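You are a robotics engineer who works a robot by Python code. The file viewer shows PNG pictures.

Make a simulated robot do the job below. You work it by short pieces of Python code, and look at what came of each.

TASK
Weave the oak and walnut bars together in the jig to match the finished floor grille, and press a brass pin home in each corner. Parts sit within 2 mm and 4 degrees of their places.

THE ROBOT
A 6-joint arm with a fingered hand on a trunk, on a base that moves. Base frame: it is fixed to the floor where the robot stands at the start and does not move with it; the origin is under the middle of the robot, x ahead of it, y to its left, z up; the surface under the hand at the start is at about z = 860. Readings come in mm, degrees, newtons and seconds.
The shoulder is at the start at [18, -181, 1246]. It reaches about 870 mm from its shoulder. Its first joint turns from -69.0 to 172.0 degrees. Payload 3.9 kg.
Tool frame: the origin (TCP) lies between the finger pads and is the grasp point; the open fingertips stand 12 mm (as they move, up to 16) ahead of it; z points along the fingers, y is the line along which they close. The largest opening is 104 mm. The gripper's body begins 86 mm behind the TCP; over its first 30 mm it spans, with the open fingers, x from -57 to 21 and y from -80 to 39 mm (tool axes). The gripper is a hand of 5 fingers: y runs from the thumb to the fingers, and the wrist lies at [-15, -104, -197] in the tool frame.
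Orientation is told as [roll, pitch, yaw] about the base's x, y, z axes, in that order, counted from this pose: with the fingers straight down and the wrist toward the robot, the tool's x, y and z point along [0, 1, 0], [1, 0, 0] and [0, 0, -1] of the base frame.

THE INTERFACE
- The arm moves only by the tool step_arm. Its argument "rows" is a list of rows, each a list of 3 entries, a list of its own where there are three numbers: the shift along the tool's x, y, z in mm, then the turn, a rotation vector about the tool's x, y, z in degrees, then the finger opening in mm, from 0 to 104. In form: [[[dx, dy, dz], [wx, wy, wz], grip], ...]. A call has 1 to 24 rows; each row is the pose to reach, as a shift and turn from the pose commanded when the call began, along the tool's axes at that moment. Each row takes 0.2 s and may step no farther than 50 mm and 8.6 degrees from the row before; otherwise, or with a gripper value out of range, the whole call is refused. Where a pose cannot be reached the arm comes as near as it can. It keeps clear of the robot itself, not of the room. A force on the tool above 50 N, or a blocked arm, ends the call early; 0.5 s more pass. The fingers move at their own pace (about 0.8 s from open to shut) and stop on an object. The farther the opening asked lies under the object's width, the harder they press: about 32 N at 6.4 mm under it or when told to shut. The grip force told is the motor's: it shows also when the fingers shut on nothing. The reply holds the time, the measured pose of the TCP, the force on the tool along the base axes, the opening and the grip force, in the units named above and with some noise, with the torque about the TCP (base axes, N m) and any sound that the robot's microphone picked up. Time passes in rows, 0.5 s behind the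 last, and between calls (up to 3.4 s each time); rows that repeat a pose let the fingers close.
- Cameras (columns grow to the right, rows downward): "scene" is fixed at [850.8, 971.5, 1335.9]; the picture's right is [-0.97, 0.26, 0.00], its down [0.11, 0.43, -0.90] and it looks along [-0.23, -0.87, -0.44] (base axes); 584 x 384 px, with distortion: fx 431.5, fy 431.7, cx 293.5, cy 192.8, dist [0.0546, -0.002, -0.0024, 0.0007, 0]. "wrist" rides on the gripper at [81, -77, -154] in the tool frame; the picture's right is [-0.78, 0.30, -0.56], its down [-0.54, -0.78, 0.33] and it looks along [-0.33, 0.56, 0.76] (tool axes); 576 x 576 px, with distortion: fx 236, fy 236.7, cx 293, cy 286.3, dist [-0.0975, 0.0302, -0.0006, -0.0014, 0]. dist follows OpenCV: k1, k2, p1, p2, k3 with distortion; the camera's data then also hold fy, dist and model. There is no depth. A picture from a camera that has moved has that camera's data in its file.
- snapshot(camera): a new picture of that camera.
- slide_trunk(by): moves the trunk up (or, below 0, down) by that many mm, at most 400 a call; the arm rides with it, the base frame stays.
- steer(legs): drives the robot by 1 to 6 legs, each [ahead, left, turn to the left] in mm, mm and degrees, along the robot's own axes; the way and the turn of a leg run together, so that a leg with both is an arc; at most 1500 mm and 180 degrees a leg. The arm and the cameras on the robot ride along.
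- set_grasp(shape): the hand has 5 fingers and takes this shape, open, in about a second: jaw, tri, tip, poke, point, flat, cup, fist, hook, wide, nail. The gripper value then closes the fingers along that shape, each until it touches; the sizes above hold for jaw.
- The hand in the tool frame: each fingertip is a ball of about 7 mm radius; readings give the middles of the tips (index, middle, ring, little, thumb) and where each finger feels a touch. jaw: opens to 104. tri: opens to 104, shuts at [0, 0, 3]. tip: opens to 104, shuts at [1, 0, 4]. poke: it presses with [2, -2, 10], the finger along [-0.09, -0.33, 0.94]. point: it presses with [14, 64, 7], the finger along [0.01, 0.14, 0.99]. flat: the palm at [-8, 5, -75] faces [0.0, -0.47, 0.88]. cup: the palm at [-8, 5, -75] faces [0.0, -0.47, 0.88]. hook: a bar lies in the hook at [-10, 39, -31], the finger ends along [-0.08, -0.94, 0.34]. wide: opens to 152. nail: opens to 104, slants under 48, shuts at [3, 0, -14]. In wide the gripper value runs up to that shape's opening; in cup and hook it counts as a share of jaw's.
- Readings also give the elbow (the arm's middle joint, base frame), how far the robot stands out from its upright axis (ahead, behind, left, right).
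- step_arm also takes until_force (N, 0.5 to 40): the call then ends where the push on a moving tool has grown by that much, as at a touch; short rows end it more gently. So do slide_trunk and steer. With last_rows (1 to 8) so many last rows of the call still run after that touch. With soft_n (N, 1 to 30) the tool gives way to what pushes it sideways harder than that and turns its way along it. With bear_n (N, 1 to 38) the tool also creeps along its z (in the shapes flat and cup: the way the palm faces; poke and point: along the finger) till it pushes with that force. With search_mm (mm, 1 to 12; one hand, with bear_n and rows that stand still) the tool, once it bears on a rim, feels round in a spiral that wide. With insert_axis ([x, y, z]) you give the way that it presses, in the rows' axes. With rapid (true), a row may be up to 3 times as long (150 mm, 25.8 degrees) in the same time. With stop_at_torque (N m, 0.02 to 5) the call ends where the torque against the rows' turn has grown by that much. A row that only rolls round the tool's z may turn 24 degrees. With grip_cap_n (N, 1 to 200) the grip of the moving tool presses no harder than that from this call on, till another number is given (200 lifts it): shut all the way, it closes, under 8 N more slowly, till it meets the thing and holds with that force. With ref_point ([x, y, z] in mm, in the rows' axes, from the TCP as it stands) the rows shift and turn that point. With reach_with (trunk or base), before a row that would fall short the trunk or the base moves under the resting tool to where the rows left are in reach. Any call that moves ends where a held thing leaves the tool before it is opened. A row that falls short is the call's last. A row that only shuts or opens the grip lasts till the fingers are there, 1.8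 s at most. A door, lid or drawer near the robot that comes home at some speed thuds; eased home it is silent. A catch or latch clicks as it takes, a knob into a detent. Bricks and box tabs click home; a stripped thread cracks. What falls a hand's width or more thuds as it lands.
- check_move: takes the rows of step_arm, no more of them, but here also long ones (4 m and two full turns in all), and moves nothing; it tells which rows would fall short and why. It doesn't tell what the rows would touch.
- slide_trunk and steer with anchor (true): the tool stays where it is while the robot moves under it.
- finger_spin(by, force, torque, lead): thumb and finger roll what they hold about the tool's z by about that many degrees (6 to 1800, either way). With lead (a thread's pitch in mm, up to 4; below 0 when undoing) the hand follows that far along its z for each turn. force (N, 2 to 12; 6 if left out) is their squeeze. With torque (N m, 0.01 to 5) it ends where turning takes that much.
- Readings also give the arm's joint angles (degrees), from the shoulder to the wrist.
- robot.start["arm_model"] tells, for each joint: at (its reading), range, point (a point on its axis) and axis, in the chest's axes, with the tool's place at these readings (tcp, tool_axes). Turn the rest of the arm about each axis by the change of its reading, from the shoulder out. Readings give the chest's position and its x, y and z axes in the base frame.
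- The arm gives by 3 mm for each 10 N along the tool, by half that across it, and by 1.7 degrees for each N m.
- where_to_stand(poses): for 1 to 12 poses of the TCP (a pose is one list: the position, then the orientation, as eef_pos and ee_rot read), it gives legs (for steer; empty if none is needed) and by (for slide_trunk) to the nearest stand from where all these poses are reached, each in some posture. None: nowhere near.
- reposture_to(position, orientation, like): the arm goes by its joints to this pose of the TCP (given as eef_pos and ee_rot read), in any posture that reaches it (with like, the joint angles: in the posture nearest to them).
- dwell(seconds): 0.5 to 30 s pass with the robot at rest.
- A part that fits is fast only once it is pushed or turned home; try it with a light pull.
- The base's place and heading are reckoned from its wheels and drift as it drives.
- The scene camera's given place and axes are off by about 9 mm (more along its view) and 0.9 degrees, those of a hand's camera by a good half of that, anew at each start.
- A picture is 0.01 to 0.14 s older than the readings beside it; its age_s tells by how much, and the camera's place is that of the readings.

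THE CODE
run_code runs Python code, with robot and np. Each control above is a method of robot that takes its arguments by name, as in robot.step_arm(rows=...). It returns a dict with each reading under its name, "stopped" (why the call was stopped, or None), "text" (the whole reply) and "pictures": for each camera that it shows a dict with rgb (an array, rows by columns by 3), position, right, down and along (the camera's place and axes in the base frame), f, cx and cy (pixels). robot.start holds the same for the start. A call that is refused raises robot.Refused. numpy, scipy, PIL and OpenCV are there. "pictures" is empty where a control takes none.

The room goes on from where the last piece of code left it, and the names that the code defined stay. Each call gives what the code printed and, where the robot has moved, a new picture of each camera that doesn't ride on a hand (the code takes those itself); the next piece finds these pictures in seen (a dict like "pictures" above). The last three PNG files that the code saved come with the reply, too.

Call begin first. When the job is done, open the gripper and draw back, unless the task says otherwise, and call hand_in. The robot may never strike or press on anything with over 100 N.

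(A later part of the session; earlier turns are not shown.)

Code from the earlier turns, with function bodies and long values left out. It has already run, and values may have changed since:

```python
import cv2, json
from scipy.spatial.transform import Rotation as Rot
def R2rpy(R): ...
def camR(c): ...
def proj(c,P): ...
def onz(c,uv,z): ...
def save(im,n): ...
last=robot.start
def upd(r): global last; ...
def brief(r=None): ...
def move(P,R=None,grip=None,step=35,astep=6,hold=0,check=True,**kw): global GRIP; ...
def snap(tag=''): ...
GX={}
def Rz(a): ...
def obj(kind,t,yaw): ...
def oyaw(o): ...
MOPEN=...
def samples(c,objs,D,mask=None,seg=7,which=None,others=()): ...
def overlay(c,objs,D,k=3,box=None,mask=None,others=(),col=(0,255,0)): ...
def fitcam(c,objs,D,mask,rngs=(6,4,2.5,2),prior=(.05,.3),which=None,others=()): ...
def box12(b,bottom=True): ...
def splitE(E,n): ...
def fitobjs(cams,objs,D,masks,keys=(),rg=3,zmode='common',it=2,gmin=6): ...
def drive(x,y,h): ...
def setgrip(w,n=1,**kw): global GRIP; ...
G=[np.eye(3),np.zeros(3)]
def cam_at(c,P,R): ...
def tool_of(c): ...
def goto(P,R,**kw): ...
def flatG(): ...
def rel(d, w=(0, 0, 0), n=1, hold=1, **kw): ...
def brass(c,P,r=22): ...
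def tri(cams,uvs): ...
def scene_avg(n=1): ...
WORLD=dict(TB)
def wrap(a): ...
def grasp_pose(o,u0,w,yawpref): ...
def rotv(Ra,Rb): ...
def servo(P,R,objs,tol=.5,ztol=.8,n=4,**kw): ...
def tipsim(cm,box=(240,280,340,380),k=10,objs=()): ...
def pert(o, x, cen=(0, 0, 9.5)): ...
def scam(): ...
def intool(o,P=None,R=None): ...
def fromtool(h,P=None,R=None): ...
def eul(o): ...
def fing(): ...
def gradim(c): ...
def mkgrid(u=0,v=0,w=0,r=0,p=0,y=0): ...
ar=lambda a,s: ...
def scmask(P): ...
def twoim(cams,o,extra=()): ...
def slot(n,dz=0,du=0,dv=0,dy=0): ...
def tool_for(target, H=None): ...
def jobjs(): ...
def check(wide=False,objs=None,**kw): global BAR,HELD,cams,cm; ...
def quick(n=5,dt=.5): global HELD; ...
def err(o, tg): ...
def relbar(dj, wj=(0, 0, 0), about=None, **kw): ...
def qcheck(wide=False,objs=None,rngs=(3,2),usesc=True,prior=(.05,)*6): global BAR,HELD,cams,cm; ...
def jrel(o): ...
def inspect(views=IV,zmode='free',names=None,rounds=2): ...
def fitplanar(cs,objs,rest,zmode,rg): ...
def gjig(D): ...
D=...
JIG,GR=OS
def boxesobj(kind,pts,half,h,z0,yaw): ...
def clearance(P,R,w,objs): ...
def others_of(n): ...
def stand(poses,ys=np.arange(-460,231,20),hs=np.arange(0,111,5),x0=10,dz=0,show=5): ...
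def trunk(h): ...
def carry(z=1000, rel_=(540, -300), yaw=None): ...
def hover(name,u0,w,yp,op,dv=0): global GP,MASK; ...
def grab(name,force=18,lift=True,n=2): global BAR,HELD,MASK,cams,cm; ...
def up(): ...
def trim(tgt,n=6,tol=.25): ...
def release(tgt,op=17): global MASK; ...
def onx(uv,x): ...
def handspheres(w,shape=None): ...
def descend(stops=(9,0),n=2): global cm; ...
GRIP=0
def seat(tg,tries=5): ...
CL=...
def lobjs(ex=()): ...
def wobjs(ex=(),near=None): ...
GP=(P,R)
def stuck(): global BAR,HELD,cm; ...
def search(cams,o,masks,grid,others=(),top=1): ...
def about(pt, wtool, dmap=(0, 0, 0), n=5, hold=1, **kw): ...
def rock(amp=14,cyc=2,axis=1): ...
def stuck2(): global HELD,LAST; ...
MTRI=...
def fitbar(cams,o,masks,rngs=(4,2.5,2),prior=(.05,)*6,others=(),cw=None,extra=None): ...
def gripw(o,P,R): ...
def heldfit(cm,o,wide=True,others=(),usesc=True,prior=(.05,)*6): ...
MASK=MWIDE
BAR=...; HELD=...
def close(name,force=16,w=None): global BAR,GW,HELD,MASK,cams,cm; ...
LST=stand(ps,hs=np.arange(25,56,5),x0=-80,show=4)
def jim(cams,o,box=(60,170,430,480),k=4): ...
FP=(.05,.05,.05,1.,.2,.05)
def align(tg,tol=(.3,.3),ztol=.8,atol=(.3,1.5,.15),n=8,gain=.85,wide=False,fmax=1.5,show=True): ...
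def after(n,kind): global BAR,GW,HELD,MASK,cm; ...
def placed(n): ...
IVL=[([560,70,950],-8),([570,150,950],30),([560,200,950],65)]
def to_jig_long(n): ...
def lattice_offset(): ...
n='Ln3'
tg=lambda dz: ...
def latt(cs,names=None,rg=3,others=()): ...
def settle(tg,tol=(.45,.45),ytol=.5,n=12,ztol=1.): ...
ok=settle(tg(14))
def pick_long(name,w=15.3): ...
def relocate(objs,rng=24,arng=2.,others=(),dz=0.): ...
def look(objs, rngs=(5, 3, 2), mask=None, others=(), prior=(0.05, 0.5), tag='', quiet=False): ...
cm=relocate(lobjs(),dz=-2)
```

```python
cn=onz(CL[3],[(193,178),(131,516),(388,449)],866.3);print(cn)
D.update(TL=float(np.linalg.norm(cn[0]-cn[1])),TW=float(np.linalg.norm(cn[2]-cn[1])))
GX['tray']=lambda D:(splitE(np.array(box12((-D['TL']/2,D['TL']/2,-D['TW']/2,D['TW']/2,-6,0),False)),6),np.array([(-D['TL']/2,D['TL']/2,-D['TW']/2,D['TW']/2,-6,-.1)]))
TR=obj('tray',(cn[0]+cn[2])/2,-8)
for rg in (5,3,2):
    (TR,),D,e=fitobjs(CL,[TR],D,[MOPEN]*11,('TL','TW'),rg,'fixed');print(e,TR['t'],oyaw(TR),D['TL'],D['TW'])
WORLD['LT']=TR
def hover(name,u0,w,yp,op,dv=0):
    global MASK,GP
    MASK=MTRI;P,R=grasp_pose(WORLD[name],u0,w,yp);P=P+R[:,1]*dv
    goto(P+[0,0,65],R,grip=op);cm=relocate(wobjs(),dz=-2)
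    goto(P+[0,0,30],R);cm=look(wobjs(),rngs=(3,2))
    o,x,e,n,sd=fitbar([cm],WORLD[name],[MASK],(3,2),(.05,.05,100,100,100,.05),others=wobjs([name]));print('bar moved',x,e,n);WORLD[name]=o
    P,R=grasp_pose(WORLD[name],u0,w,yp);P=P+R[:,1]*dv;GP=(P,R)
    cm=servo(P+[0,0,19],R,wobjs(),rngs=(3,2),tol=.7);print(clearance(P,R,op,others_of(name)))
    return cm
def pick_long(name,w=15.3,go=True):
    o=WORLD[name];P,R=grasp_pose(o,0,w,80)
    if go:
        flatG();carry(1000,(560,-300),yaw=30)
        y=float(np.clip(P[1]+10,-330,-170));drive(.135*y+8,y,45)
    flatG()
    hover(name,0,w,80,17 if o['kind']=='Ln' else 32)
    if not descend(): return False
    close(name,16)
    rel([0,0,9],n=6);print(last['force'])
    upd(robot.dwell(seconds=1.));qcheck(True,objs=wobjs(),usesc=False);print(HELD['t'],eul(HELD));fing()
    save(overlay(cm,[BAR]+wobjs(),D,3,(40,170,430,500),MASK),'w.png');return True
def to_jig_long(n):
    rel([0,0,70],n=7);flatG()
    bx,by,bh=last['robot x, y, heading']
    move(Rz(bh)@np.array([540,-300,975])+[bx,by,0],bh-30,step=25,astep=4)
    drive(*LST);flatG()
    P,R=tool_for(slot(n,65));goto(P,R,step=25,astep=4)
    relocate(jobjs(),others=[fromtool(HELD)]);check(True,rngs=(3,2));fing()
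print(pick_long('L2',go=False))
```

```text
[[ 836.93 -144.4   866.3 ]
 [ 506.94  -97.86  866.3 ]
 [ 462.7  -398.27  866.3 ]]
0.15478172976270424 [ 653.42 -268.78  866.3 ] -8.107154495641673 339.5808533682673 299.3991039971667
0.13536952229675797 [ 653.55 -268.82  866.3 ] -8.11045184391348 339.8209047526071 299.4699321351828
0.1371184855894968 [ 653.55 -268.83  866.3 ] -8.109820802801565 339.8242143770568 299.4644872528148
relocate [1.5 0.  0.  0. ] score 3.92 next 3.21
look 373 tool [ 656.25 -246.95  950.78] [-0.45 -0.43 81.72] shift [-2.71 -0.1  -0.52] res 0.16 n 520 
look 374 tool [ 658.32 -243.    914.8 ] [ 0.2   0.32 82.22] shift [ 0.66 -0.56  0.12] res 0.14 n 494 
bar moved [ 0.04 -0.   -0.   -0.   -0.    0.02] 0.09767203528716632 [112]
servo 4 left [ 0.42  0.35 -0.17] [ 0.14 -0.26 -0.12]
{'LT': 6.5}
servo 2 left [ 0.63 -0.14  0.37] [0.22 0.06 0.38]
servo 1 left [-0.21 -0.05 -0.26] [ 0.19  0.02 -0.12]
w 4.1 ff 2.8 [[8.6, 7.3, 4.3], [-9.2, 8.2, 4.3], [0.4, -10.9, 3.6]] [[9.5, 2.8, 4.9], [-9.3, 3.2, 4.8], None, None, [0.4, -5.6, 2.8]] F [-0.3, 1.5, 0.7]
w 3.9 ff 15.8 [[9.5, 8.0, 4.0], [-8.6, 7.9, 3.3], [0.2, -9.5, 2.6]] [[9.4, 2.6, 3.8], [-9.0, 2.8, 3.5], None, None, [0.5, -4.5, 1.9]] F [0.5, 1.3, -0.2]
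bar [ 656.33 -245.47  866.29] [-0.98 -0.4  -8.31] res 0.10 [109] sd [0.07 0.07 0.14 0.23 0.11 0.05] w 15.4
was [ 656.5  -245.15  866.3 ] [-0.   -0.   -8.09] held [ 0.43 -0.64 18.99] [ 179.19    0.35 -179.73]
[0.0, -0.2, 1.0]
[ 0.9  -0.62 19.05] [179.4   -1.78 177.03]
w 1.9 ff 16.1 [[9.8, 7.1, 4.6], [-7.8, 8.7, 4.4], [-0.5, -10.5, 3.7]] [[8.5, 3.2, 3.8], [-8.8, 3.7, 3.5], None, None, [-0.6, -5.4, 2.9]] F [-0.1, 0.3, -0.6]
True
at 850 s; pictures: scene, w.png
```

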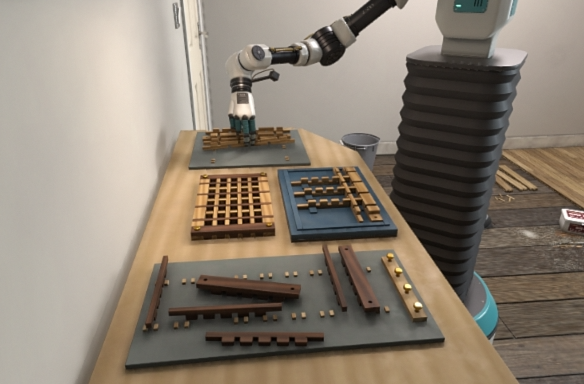

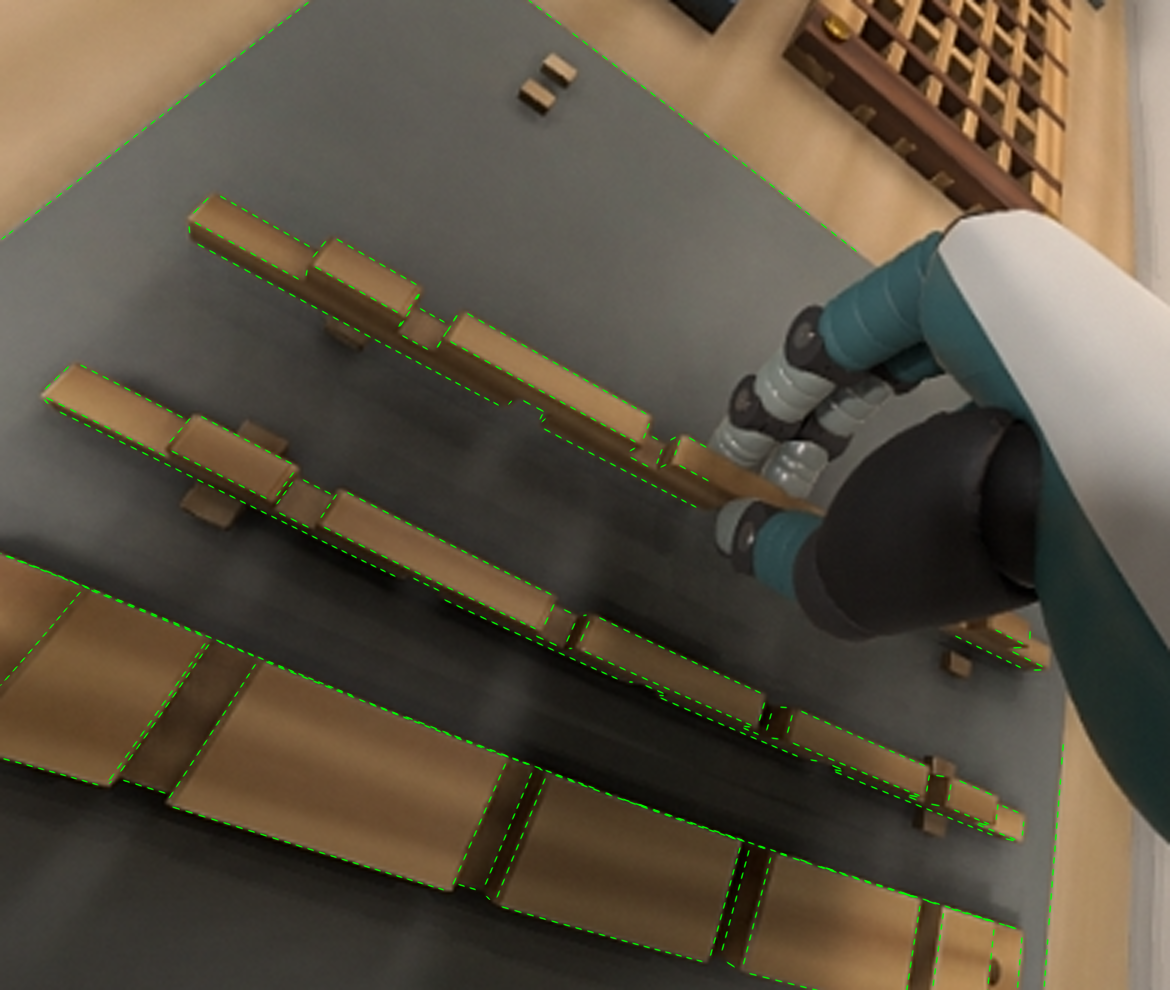

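```python
import inspect as _ins
print(brief(last) if False else last['text'][:1200])
```

```text
time_s: 849.7
eef_pos: [655.2, -251.8, 897.2]
ee_rot: [0.0, 0.2, 82.2]
force: [-0.1, 0.3, -0.6]
mean force: [-0.15, -0.19, -0.23]
moment: [0.02, 0.0, 0.01]
grip_width: 1.9
finger_force: 16.1
shape: tri
fingertips: [[9.8, 7.1, 4.6], [-7.8, 8.7, 4.4], [-25.1, -4.4, -65.5], [-36.6, -5.8, -71.0], [-0.5, -10.5, 3.7]]
touch: [[8.5, 3.2, 3.8], [-8.8, 3.7, 3.5], -, -, [-0.6, -5.4, 2.9]]
joint angles: [19.9, 44.6, 0.0, 67.8, 71.4, -71.7, -56.8]
elbow: [345.7, -437.3, 1133.6]
trunk travel left (down, up): [-446.0, 11.0]
robot x, y, heading: [-27.5, -230.3, 44.8]
stands out: [524.0, 323.0, 284.0, 624.0]
chest position: [-41.8, -255.3, 1341.9]
chest axes: [[0.7088, 0.7055, -0.0013], [-0.7054, 0.7088, 0.004], [0.0037, -0.0019, 1.0]]
at 850 s; pictures: none, as the robot has not moved
```

```python
n='Ln2'; to_jig_long(n); du,dv=lattice_offset(); print(du,dv)
tg=lambda dz:slot(n,dz,du,dv)
align(tg(26),tol=.7,ztol=1.5,atol=(.4,1.5,.4),n=5,wide=True)
print(HELD['t'],eul(HELD));fing()
save(overlay(cm,[BAR]+jobjs(),D,3,(40,170,430,500),MASK),'w.png')
```

```text
base [-57.1, 96.9, 40.0] None [580.0, 307.0, 286.0, 364.0]
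relocate [-1.5  4.5  0.   0.5] score 4.22 next 3.48
look 388 tool [513.42 136.58 965.72] [ -1.81  -0.34 -10.05] shift [ 0.19 -0.19  1.02] res 0.14 n 763 
look 389 tool [513.41 136.56 965.69] [ -1.81  -0.34 -10.04] shift [-0.01 -0.02  0.07] res 0.14 n 760 
bar [512.23 136.06 946.61] [ -2.25  -1.76 -99.09] res 0.10 [132, 8] sd [0.06 0.07 0.13 0.14 0.1  0.05] w 15.5
   held [-0.09 -1.18 19.08] [177.44  -0.06 179.04]
w 2.1 ff 15.8 [[9.2, 7.6, 4.8], [-7.9, 7.9, 3.8], [-0.1, -9.9, 2.4]] [[9.2, 3.3, 3.8], [-8.3, 3.0, 3.5], None, None, [-0.7, -5.0, 2.0]] F [0.6, 0.3, -0.1]
0.15728725723505182 -0.12544781178798312
0 err [ -3.44  -3.26 -42.33] [-2.28 -1.73  1.43] F [ 0.44 -0.35 -0.14]
1 err [-0.5  -0.26 -5.92] [-0.59 -0.36  0.95] F [ 0.04 -0.03 -0.16]
2 err [-0.21  0.26 -0.76] [-0.1   0.18  0.17] F [-0.27  0.08 -0.13]
[-0.16 -1.31 19.08] [177.16  -0.05 179.55]
w 2.4 ff 16.0 [[9.2, 7.6, 4.8], [-8.6, 8.6, 4.1], [-0.1, -9.9, 2.4]] [[8.7, 3.1, 3.7], [-8.8, 2.9, 4.4], None, None, [-0.3, -4.9, 3.2]] F [0.7, 0.1, 0.3]
at 866 s; pictures: scene, w.png
```

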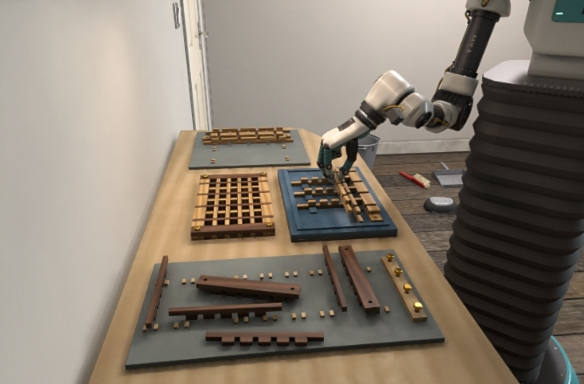

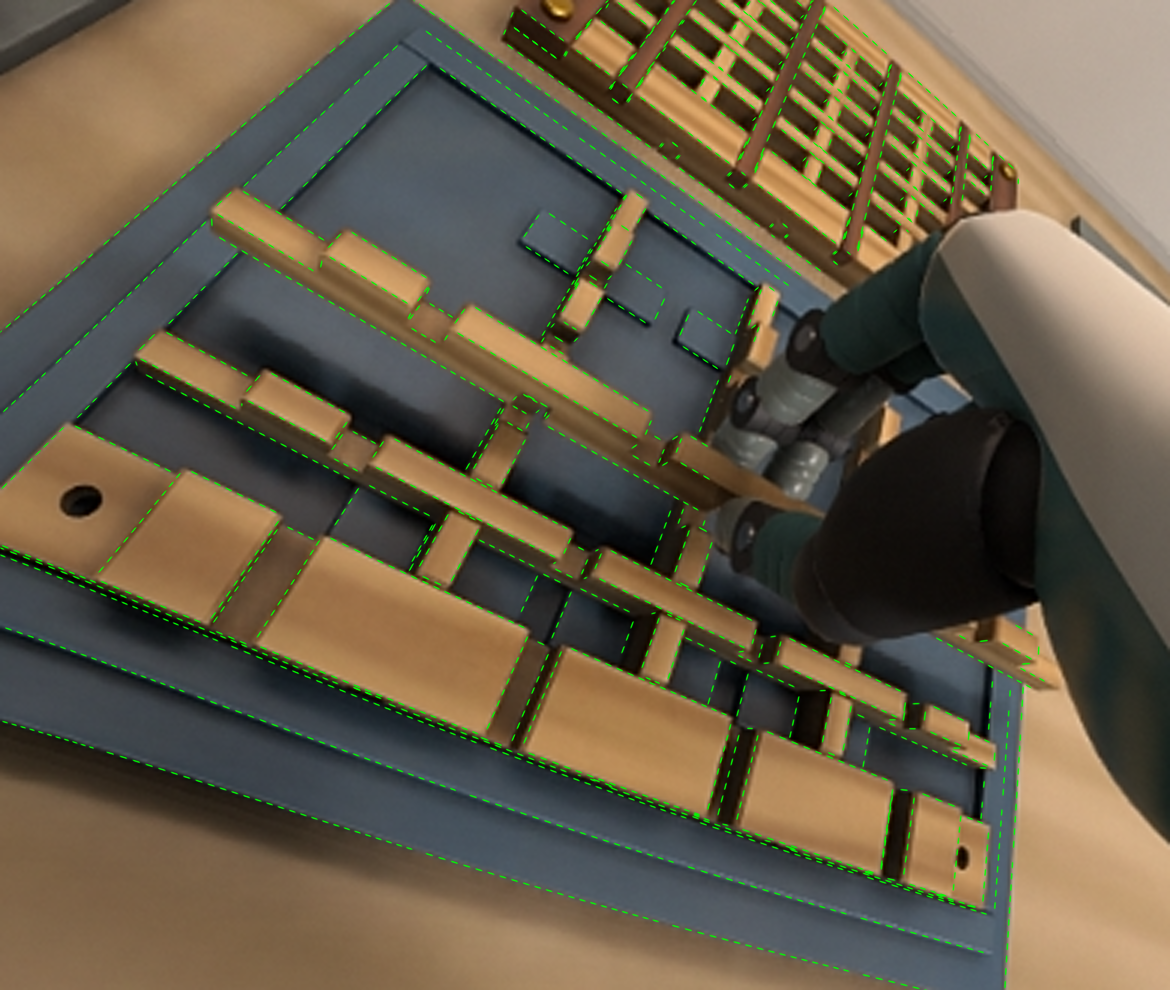

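```python
align(tg(22),tol=.45,ztol=1.2,atol=(.4,1.5,.35),n=5,wide=True)
d,w=err(BAR,tg(15.5));relbar([d[0]*.5,d[1]*.5,d[2]],until_force=2,n=4);print(last['stopped'],last['force'])
ok=settle(tg(15.5));print(ok);fing()
save(overlay(cm,[BAR]+jobjs(),D,3,(40,170,430,500),MASK),'w.png')
```

```text
0 err [-0.27  0.28 -4.82] [-0.1   0.17  0.17] F [ 0.29 -0.19 -0.03]
1 err [ 0.9  -1.01 -1.58] [-1.2   1.14 -1.06] F [-0.6   0.45 -0.5 ]
2 err [-0.32  1.18  0.86] [-0.67  0.27 -0.29] F [ 0.14  0.17 -0.15]
3 err [-0.07 -0.95  0.36] [ 0.02 -0.73 -0.65] F [-0.16 -0.05 -0.27]
4 err [-0.05  0.06 -0.1 ] [-0.08 -0.53  0.71] F [ 0.08  0.14 -0.12]
5 err [-0.19  0.   -0.4 ] [-0.09 -0.07  0.25] F [ 0.08  0.11 -0.08]
None [0.9, -1.0, 0.0]
0 err [-0.02  0.37  1.38] [-0.1  -0.04  0.24] F [ 0.07 -0.27 -0.37]
1 err [-0.37  1.28  0.18] [-0.34 -0.57  0.54] F [ 0.22  0.16 -0.3 ]
2 err [-0.3   1.47 -0.34] [-0.46 -0.34  0.33] F [ 0.38 -0.22 -0.37]
3 err [-0.15  1.54  0.09] [-0.27  0.2   0.04] F [ 1.59 -0.08  0.36]
4 err [-0.04  1.22  0.04] [ 0.1  -0.07  0.32] F [ 2.77 -0.42  1.67]
5 err [ 0.98 -4.23  0.16] [0.36 0.54 1.54] F [-0.37  0.27 -0.4 ]
6 err [ 0.24 -1.34 -0.06] [0.79 0.39 0.52] F [ 0.09 -0.12 -0.61]
7 err [0.06 0.6  0.46] [ 0.7   0.7  -0.49] F [ 0.23  0.   -0.15]
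8 err [ 0.37  0.57 -0.16] [0.69 0.02 0.43] F [ 0.07  0.03 -0.4 ]
9 err [ 0.54 -0.51 -0.48] [ 0.72 -0.25  0.07] F [0.07 0.13 0.2 ]
10 err [-0.05 -0.37  0.04] [ 0.8  -0.31  0.02] F [ 0.16 -0.4  -0.02]
True
w 1.7 ff 15.7 [[9.1, 7.3, 4.5], [-9.3, 6.5, 4.4], [0.0, -10.8, 3.1]] [[9.2, 3.2, 4.6], [-9.1, 3.1, 3.6], None, None, [-0.6, -4.3, 2.2]] F [0.5, 0.6, 0.6]
at 887 s; pictures: scene, w.png
```

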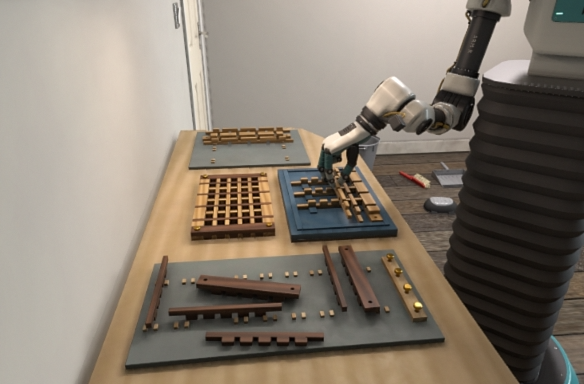

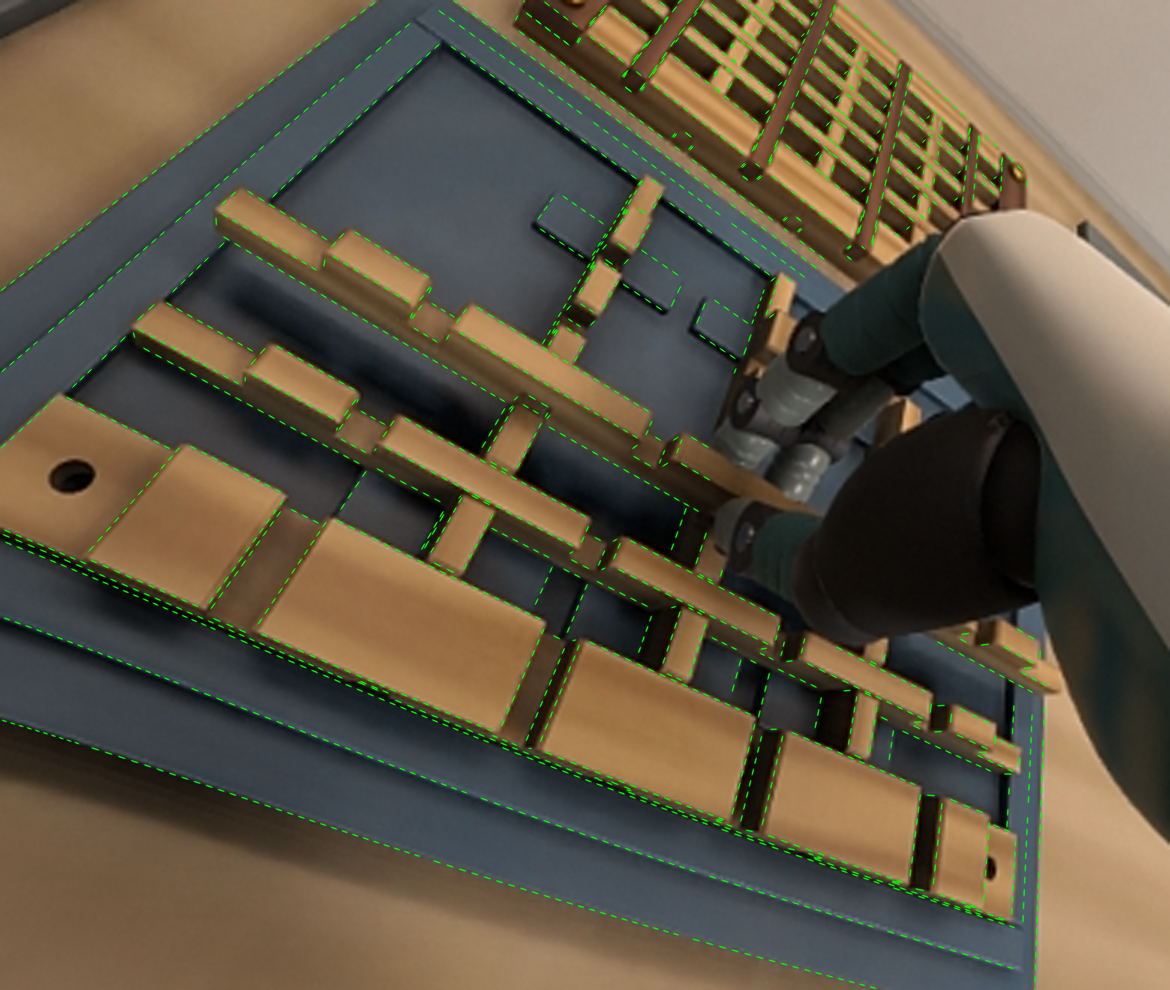

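```python
setgrip(18,2);print(last['text'][-200:] if 'sound' in last['text'] else '');cams=after(n,'Ln')
save(overlay(cm,[BAR]+jobjs(),D,3,(40,170,430,500),MASK),'w.png')
```

```text
after (array([ 0.17,  0.22, -0.16]), array([0.14, 0.07, 0.18])) 0.11358187671017661 [122, 10]
at 889 s; pictures: scene, w.png
```

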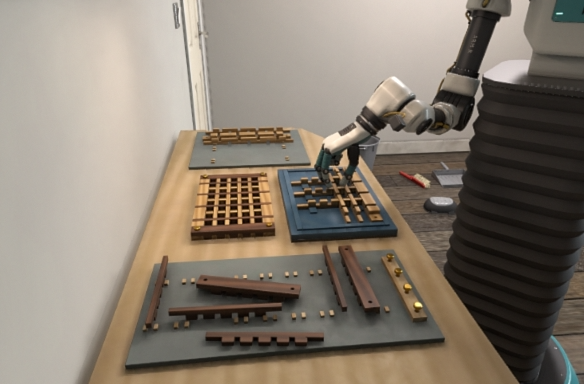

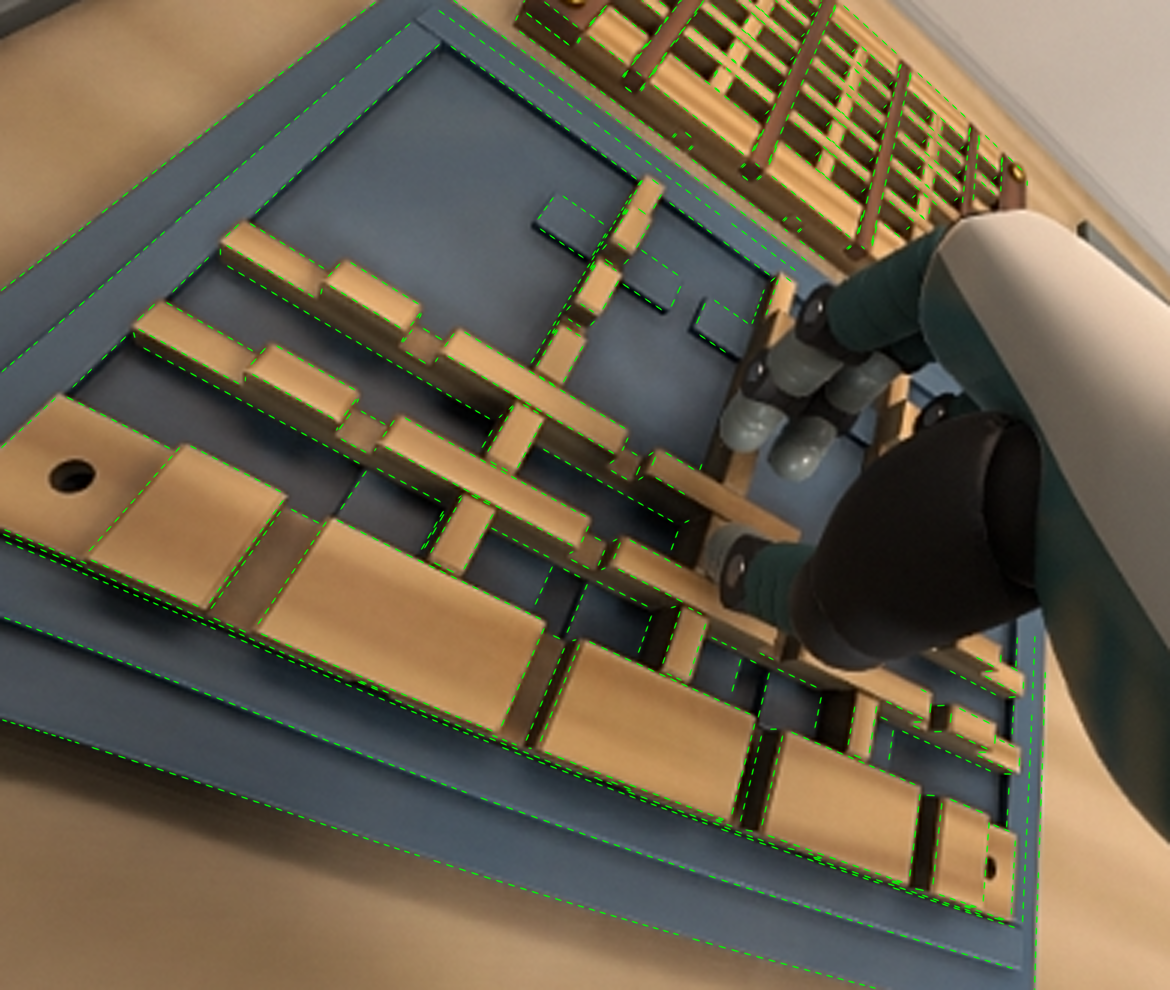

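```python
placed(n)
for k in ['L3','L4','L5']: print(k,WORLD[k]['kind'],WORLD[k]['t'],oyaw(WORLD[k]))
print(pick_long('L3'))
```

```text
L3 Ln [ 649.68 -292.77  866.3 ] -8.137731159420229
L4 Lw [ 648.65 -333.56  866.3 ] -7.671963660958256
L5 Ln [ 636.01 -387.8   866.3 ] -8.08108738104957
base [-28.2, -282.0, 44.1] None [619.0, 307.0, 284.0, 407.0]
relocate [-6.  -6.   0.  -0.5] score 4.08 next 3.39
look 413 tool [ 642.97 -300.05  946.36] [ 0.07 -0.12 81.33] shift [-0.75  0.37 -0.64] res 0.18 n 342 
look 414 tool [ 650.32 -295.39  915.73] [-0.44 -0.15 81.82] shift [ 0.57 -1.02 -0.24] res 0.19 n 462 
bar moved [ 0.01  0.06 -0.   -0.   -0.    0.09] 0.07910885877438192 [100]
servo 4 left [-0.11  0.46  0.3 ] [-0.18  0.16  0.08]
{'L4': 1.8, 'LT': 6.5}
servo 1 left [-0.08 -0.1   0.79] [-0.18  0.15  0.08]
servo 2 left [-0.65 -0.02  0.2 ] [-0.23 -0.01  0.07]
w 2.6 ff 3.2 [[8.9, 8.4, 5.3], [-9.5, 8.9, 3.6], [0.2, -11.1, 3.0]] [[9.4, 3.0, 5.4], [-8.2, 2.2, 3.4], None, None, [0.6, -4.5, 2.9]] F [-0.5, 0.4, 0.4]
w 1.2 ff 16.1 [[8.6, 7.6, 4.6], [-9.6, 7.6, 3.9], [-0.4, -8.4, 3.3]] [[8.1, 4.8, 4.5], [-9.4, 3.7, 2.7], None, None, [0.3, -3.6, 2.9]] F [0.0, -0.4, -0.3]
bar [ 650.09 -293.19  866.18] [-2.36 -0.53 -8.18] res 0.10 [99] sd [0.07 0.09 0.16 0.24 0.12 0.06] w 15.0
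was [ 649.7  -292.71  866.3 ] [-0.   -0.   -8.05] held [ 0.17 -0.58 18.58] [ 177.4     0.56 -179.94]
[0.0, -0.5, 1.9]
look 426 tool [ 648.73 -292.96  892.84] [-0.27 -0.32 81.83] shift [ 0.73 -1.72  0.78] res 0.23 n 444 DOUBTFUL
[ 0.19 -0.57 18.56] [177.37   0.75 179.94]
w 1.7 ff 15.8 [[8.6, 7.6, 4.6], [-9.3, 7.8, 2.9], [-0.4, -8.4, 3.3]] [[7.1, 3.3, 4.5], [-9.5, 4.1, 3.2], None, None, [0.4, -4.5, 2.4]] F [0.2, 0.1, 0.4]
True
at 921 s; pictures: scene, w.png
```

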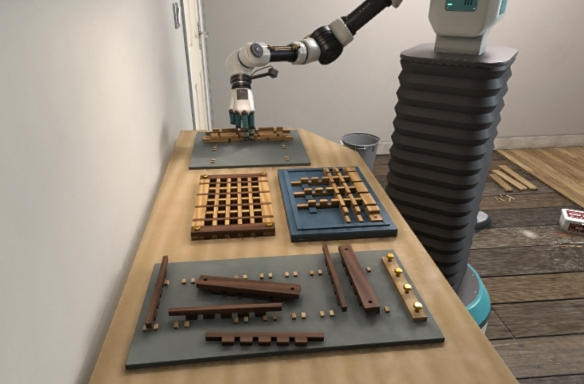

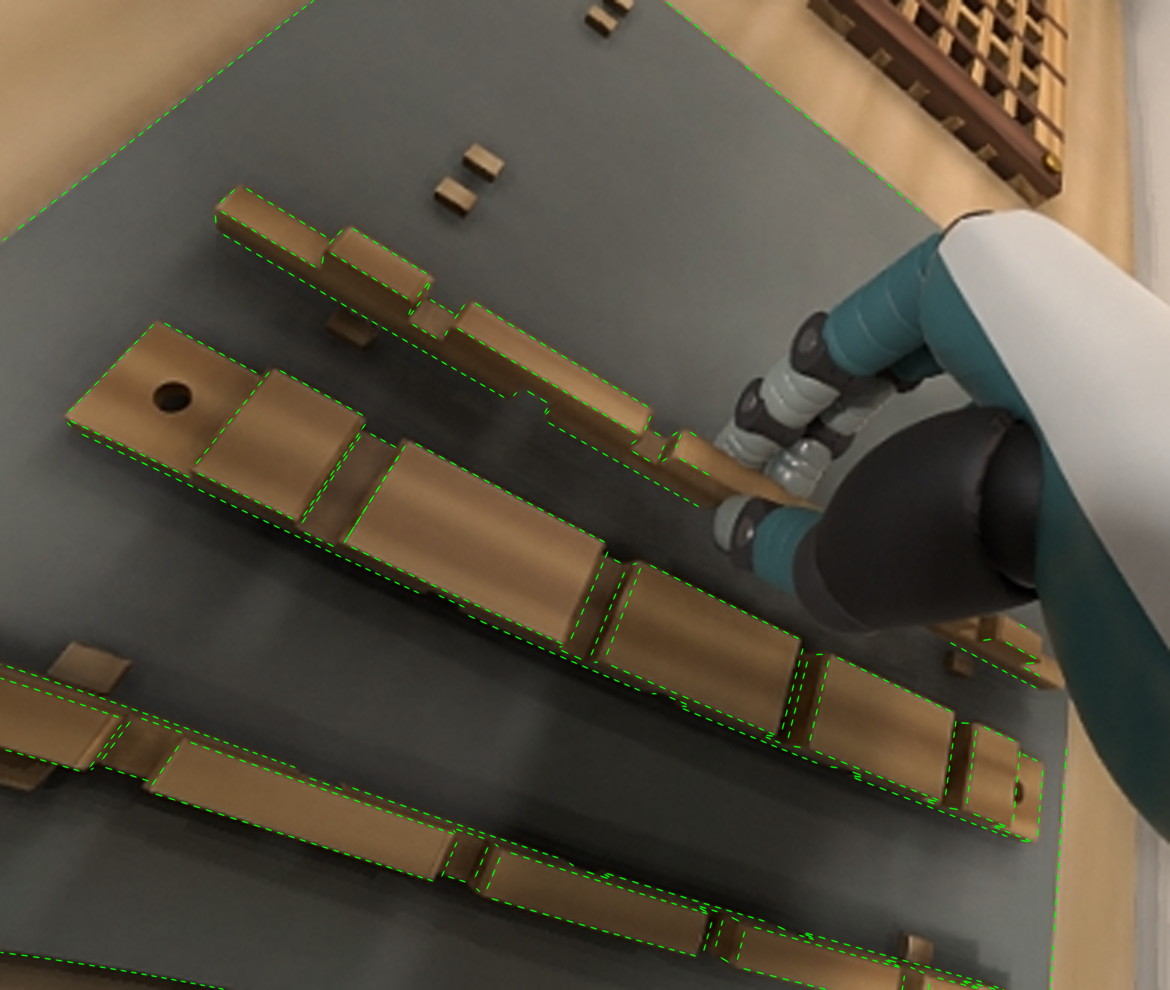

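```python
print(list(WORLD))
n='Ln1'; to_jig_long(n); du,dv=lattice_offset(); print(du,dv)
tg=lambda dz:slot(n,dz,du,dv)
align(tg(26),tol=.7,ztol=1.5,atol=(.4,1.5,.4),n=5,wide=True)
align(tg(22),tol=.45,ztol=1.2,atol=(.4,1.5,.35),n=6,wide=True)
print(HELD['t'],eul(HELD));fing()
save(overlay(cm,[BAR]+jobjs(),D,3,(40,170,430,500),MASK),'w.png')
```

```text
['Wwa', 'Wna', 'Wnc', 'Wwb', 'Wnd', 'JIG', 'GR', 'BLK', '@O0', 'PEGS', 'Wnb', '@O2', '@O1', 'L4', 'L5', '@Lw1', '@Ln3', 'LT', '@Ln2']
base [-62.0, 97.0, 39.6] None [587.0, 307.0, 288.0, 363.0]
relocate [0.  7.5 0.  0.5] score 4.25 next 3.52
look 428 tool [543.25 135.98 963.38] [ 0.66 -2.48 -7.38] shift [0.41 0.59 1.08] res 0.15 n 861 
look 429 tool [543.26 136.   963.41] [ 0.67 -2.48 -7.38] shift [ 0.01  0.01 -0.06] res 0.15 n 858 
bar [543.46 138.17 945.06] [  1.08   1.92 -94.06] res 0.16 [134, 10] sd [0.05 0.06 0.11 0.14 0.07 0.04] w 14.8
   held [ 1.97 -0.87 18.35] [178.56  -1.39 176.77]
w 1.7 ff 16.0 [[10.8, 7.5, 4.4], [-9.0, 8.0, 2.5], [0.7, -10.5, 2.5]] [[10.2, 2.4, 4.3], [-9.3, 3.6, 2.6], None, None, [1.3, -5.4, 2.6]] F [0.3, 0.1, -0.5]
0.15728725723505182 -0.12544781178798312
0 err [ -9.36   1.15 -40.76] [ 0.88  1.91 -3.18] F [-0.01  0.1  -0.13]
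1 err [ 0.05 -1.16 -6.3 ] [-0.07  0.19  0.67] F [-0.16  0.19 -0.29]
2 err [ 0.44  0.18 -0.2 ] [-0.27 -0.3   0.19] F [ 0.33  0.   -0.28]
0 err [ 0.47  0.19 -4.23] [-0.28 -0.3   0.19] F [ 0.16 -0.05 -0.45]
1 err [-1.45 -0.98 -0.91] [-0.4   0.6  -1.45] F [ 0.23 -0.19 -0.06]
2 err [ 0.12 -0.46 -0.53] [-0.16  0.78 -2.41] F [-0.19  0.28 -0.37]
3 err [-0.07 -0.85  0.66] [-0.16 -0.02  0.1 ] F [-0.17  0.21 -0.11]
4 err [0.56 0.74 0.33] [0.02 0.11 0.44] F [-0.2   0.37 -0.18]
5 err [ 0.6   0.05 -0.27] [-0.05  0.23 -0.1 ] F [0.11 0.13 0.  ]
6 err [-0.36  0.35  0.57] [-0.08  0.16 -0.08] F [ 0.15  0.35 -0.33]
[ 0.94 -1.31 18.71] [178.22  -2.09 175.74]
w 0.9 ff 16.5 [[10.5, 6.0, 3.5], [-10.0, 8.4, 4.1], [-0.5, -9.7, 3.3]] [[8.9, 2.3, 4.6], [-10.6, 3.9, 4.3], None, None, [1.1, -5.0, 2.2]] F [0.4, -0.3, -0.7]
at 946 s; pictures: scene, w.png
```

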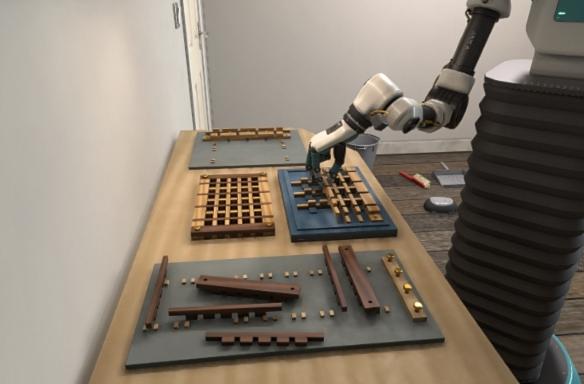

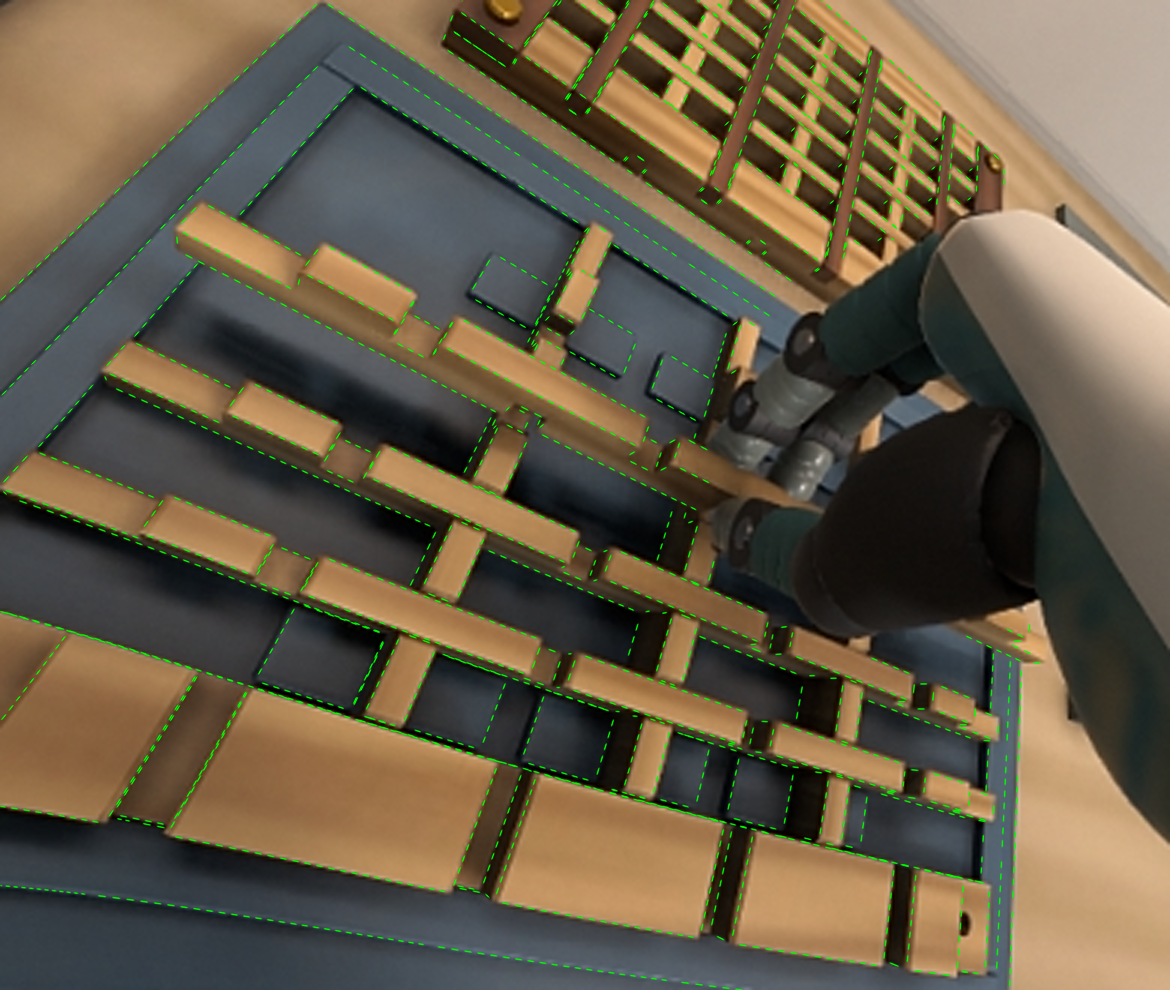

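```python
d,w=err(BAR,tg(16));relbar([d[0]*.5,d[1]*.5,d[2]],until_force=2,n=4);print(last['stopped'],last['force'])
ok=settle(tg(15.8));print(ok);fing()
if ok:
    setgrip(18,2);cams=after(n,'Ln')
save(overlay(cm,[BAR]+jobjs(),D,3,(40,170,430,500),MASK),'w.png')
```

```text
None [0.0, -0.1, -0.5]
0 err [-0.38 -0.22 -1.13] [-0.09  0.03 -0.06] F [-0.16  0.29 -0.47]
1 err [ 0.03 -0.49 -0.07] [-0.1   0.14 -0.07] F [-0.02 -0.13  0.08]
2 err [ 0.05 -0.49  0.  ] [-0.09  0.09 -0.06] F [-0.31 -0.07 -0.57]
3 err [-0.78  0.75  0.89] [-0.11  0.21 -0.07] F [-0.03  0.12 -0.11]
4 err [-0.71  0.73  0.89] [-0.1   0.22 -0.07] F [ 0.07 -0.24 -0.32]
5 err [ 0.39 -0.15  0.53] [ 0.01  0.5  -0.82] F [-0.16 -0.28 -0.08]
6 err [-0.32  0.22 -0.09] [-0.    0.53 -0.34] F [-0.17  0.15 -0.67]
True
w 0.7 ff 16.4 [[10.5, 6.0, 3.5], [-8.9, 8.4, 3.6], [-0.5, -9.7, 3.3]] [[9.9, 2.1, 3.7], [-10.4, 4.7, 4.0], None, None, [0.9, -5.3, 3.4]] F [-0.2, 0.5, 0.1]
after (array([ 0.18,  0.5 , -0.1 ]), array([ 0.16, -0.  ,  0.06])) 0.11794269028947318 [114, 8]
at 955 s; pictures: scene, w.png
```

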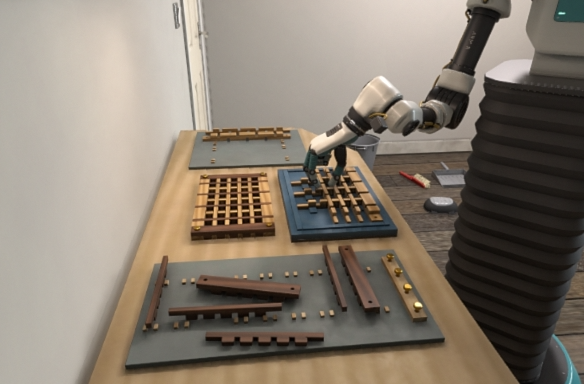

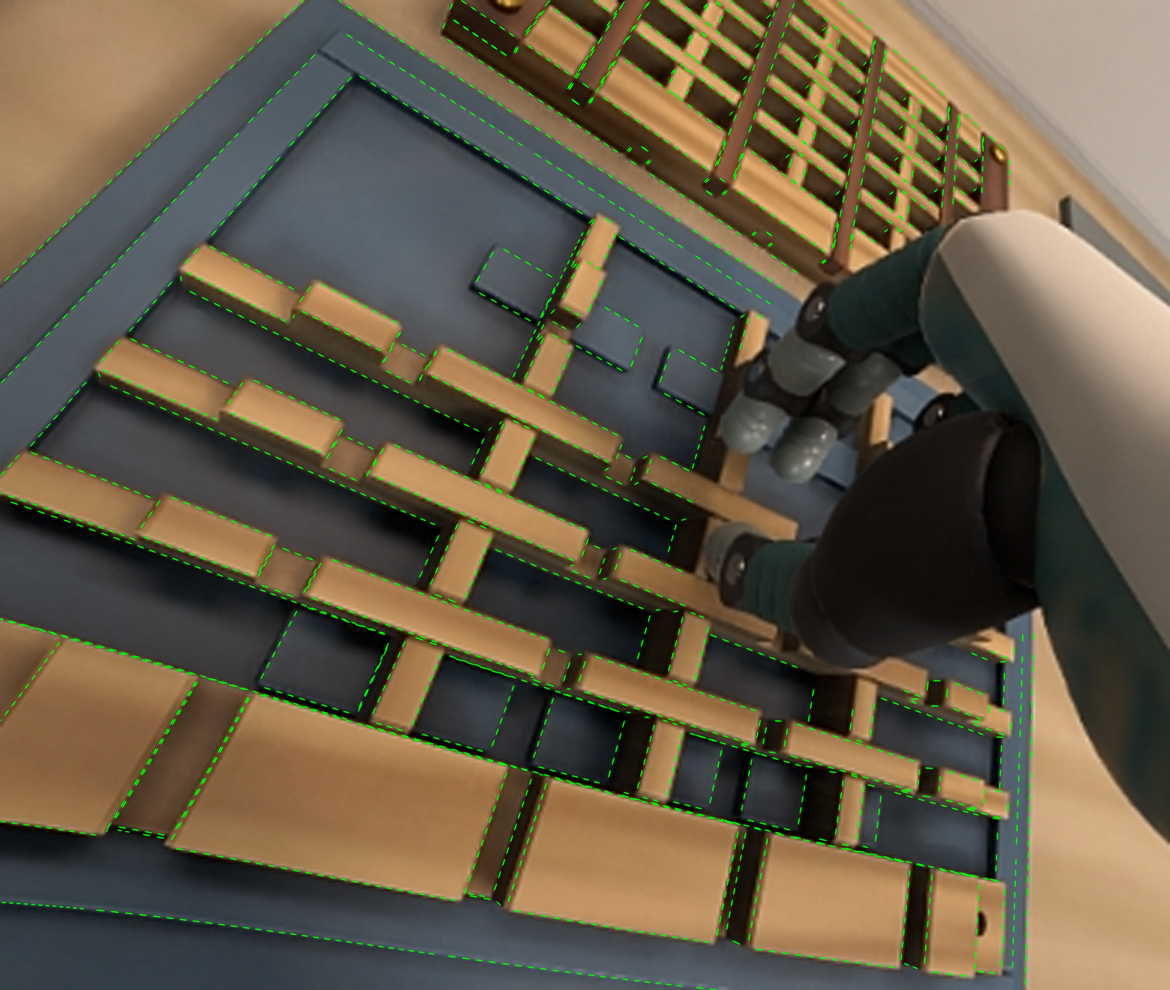

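```python
placed(n)
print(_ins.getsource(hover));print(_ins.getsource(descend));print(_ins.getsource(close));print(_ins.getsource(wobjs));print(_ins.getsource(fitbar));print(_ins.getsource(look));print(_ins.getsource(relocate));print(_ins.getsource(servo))
o=WORLD['L5'];P,R=grasp_pose(o,0,15.3,80)
flatG();carry(1000,(560,-300),yaw=30)
y=float(np.clip(P[1]+10,-330,-170));drive(.135*y+8,y,45);flatG()
goto(P+[0,0,60],R,step=25,astep=4)
relocate(wobjs())
save(overlay(cm,wobjs(),D,2,(0,0,576,576),MASK),'w.png')
```

```text
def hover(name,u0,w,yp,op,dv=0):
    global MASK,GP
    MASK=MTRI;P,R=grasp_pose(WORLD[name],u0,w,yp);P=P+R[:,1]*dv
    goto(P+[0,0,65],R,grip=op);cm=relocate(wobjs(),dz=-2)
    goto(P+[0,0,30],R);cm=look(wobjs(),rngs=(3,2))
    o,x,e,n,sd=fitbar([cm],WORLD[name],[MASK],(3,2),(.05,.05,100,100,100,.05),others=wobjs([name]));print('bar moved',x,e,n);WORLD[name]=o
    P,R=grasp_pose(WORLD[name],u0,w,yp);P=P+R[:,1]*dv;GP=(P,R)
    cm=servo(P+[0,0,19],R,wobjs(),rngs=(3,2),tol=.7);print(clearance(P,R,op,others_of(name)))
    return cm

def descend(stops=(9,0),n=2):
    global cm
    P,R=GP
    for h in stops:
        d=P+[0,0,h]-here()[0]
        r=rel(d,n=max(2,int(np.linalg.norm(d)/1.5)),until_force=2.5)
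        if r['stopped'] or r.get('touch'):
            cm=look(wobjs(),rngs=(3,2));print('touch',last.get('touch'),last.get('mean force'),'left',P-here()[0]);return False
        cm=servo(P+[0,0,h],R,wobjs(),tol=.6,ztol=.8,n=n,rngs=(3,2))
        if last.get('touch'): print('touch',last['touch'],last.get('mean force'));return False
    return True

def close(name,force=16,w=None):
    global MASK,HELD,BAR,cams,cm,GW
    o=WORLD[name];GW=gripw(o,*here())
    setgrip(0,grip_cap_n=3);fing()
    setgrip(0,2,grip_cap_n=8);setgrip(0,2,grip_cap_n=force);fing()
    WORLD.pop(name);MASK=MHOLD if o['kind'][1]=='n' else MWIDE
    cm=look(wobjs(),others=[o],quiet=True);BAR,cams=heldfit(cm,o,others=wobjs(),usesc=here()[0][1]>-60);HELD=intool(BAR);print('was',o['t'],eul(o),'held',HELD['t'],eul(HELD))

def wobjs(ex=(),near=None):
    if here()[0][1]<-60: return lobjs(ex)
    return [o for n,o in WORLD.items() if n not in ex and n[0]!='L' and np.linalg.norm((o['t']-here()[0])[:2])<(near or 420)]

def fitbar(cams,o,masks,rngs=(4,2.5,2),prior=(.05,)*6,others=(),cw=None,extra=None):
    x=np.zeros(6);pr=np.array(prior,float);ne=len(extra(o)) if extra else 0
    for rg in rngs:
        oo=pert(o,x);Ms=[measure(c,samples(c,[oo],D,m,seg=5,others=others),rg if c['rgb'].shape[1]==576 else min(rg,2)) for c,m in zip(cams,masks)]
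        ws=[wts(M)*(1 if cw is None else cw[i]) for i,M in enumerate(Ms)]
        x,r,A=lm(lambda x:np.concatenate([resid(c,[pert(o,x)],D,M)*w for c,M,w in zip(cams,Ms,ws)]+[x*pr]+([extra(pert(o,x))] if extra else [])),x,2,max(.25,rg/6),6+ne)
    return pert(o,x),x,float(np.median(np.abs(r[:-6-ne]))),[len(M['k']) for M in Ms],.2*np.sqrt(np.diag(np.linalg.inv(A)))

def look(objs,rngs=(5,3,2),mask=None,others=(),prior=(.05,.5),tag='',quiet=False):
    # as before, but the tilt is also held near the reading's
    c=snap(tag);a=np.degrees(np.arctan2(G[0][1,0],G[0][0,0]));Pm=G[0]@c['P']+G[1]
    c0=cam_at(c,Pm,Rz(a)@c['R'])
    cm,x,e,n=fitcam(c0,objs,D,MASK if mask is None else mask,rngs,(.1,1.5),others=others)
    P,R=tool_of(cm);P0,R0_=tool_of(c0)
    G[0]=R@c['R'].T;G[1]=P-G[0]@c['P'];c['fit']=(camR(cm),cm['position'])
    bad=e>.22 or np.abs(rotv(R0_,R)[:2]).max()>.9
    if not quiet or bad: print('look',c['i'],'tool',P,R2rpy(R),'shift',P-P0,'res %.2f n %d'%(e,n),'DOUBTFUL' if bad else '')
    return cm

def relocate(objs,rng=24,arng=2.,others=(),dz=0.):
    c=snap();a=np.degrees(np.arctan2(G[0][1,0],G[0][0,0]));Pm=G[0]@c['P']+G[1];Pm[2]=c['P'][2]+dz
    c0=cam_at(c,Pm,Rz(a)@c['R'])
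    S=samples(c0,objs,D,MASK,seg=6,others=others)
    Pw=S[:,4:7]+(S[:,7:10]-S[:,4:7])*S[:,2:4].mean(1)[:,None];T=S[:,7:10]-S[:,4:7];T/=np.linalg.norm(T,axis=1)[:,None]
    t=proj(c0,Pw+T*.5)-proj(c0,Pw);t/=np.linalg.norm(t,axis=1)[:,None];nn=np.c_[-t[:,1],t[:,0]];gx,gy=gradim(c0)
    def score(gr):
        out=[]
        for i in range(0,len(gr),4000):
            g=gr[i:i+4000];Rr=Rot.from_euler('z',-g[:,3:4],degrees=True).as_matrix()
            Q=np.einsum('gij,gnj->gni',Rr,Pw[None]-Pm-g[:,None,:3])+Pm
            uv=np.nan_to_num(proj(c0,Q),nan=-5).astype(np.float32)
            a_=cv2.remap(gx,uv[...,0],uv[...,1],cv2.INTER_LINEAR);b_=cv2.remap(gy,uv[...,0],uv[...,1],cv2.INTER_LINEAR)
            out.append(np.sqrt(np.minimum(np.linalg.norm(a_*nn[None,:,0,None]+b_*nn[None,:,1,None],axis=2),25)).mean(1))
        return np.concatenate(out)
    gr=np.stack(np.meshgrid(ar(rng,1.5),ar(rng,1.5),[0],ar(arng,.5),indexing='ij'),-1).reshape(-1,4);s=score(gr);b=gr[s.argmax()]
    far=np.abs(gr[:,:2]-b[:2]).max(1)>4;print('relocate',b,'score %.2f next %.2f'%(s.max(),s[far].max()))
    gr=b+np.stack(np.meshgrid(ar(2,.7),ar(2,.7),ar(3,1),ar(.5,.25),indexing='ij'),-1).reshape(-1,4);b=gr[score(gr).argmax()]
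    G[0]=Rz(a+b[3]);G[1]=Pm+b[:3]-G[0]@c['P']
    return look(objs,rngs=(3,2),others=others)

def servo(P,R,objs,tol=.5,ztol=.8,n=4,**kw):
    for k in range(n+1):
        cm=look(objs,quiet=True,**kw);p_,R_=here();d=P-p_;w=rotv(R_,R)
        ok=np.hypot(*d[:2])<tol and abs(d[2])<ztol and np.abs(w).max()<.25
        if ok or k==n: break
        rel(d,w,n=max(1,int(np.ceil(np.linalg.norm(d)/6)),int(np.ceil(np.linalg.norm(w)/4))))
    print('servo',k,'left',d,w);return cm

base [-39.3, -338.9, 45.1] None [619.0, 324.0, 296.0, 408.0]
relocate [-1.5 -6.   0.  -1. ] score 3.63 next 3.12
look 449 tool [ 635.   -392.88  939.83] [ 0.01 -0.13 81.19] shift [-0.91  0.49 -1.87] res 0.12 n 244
at 969 s; pictures: scene, w.png
```

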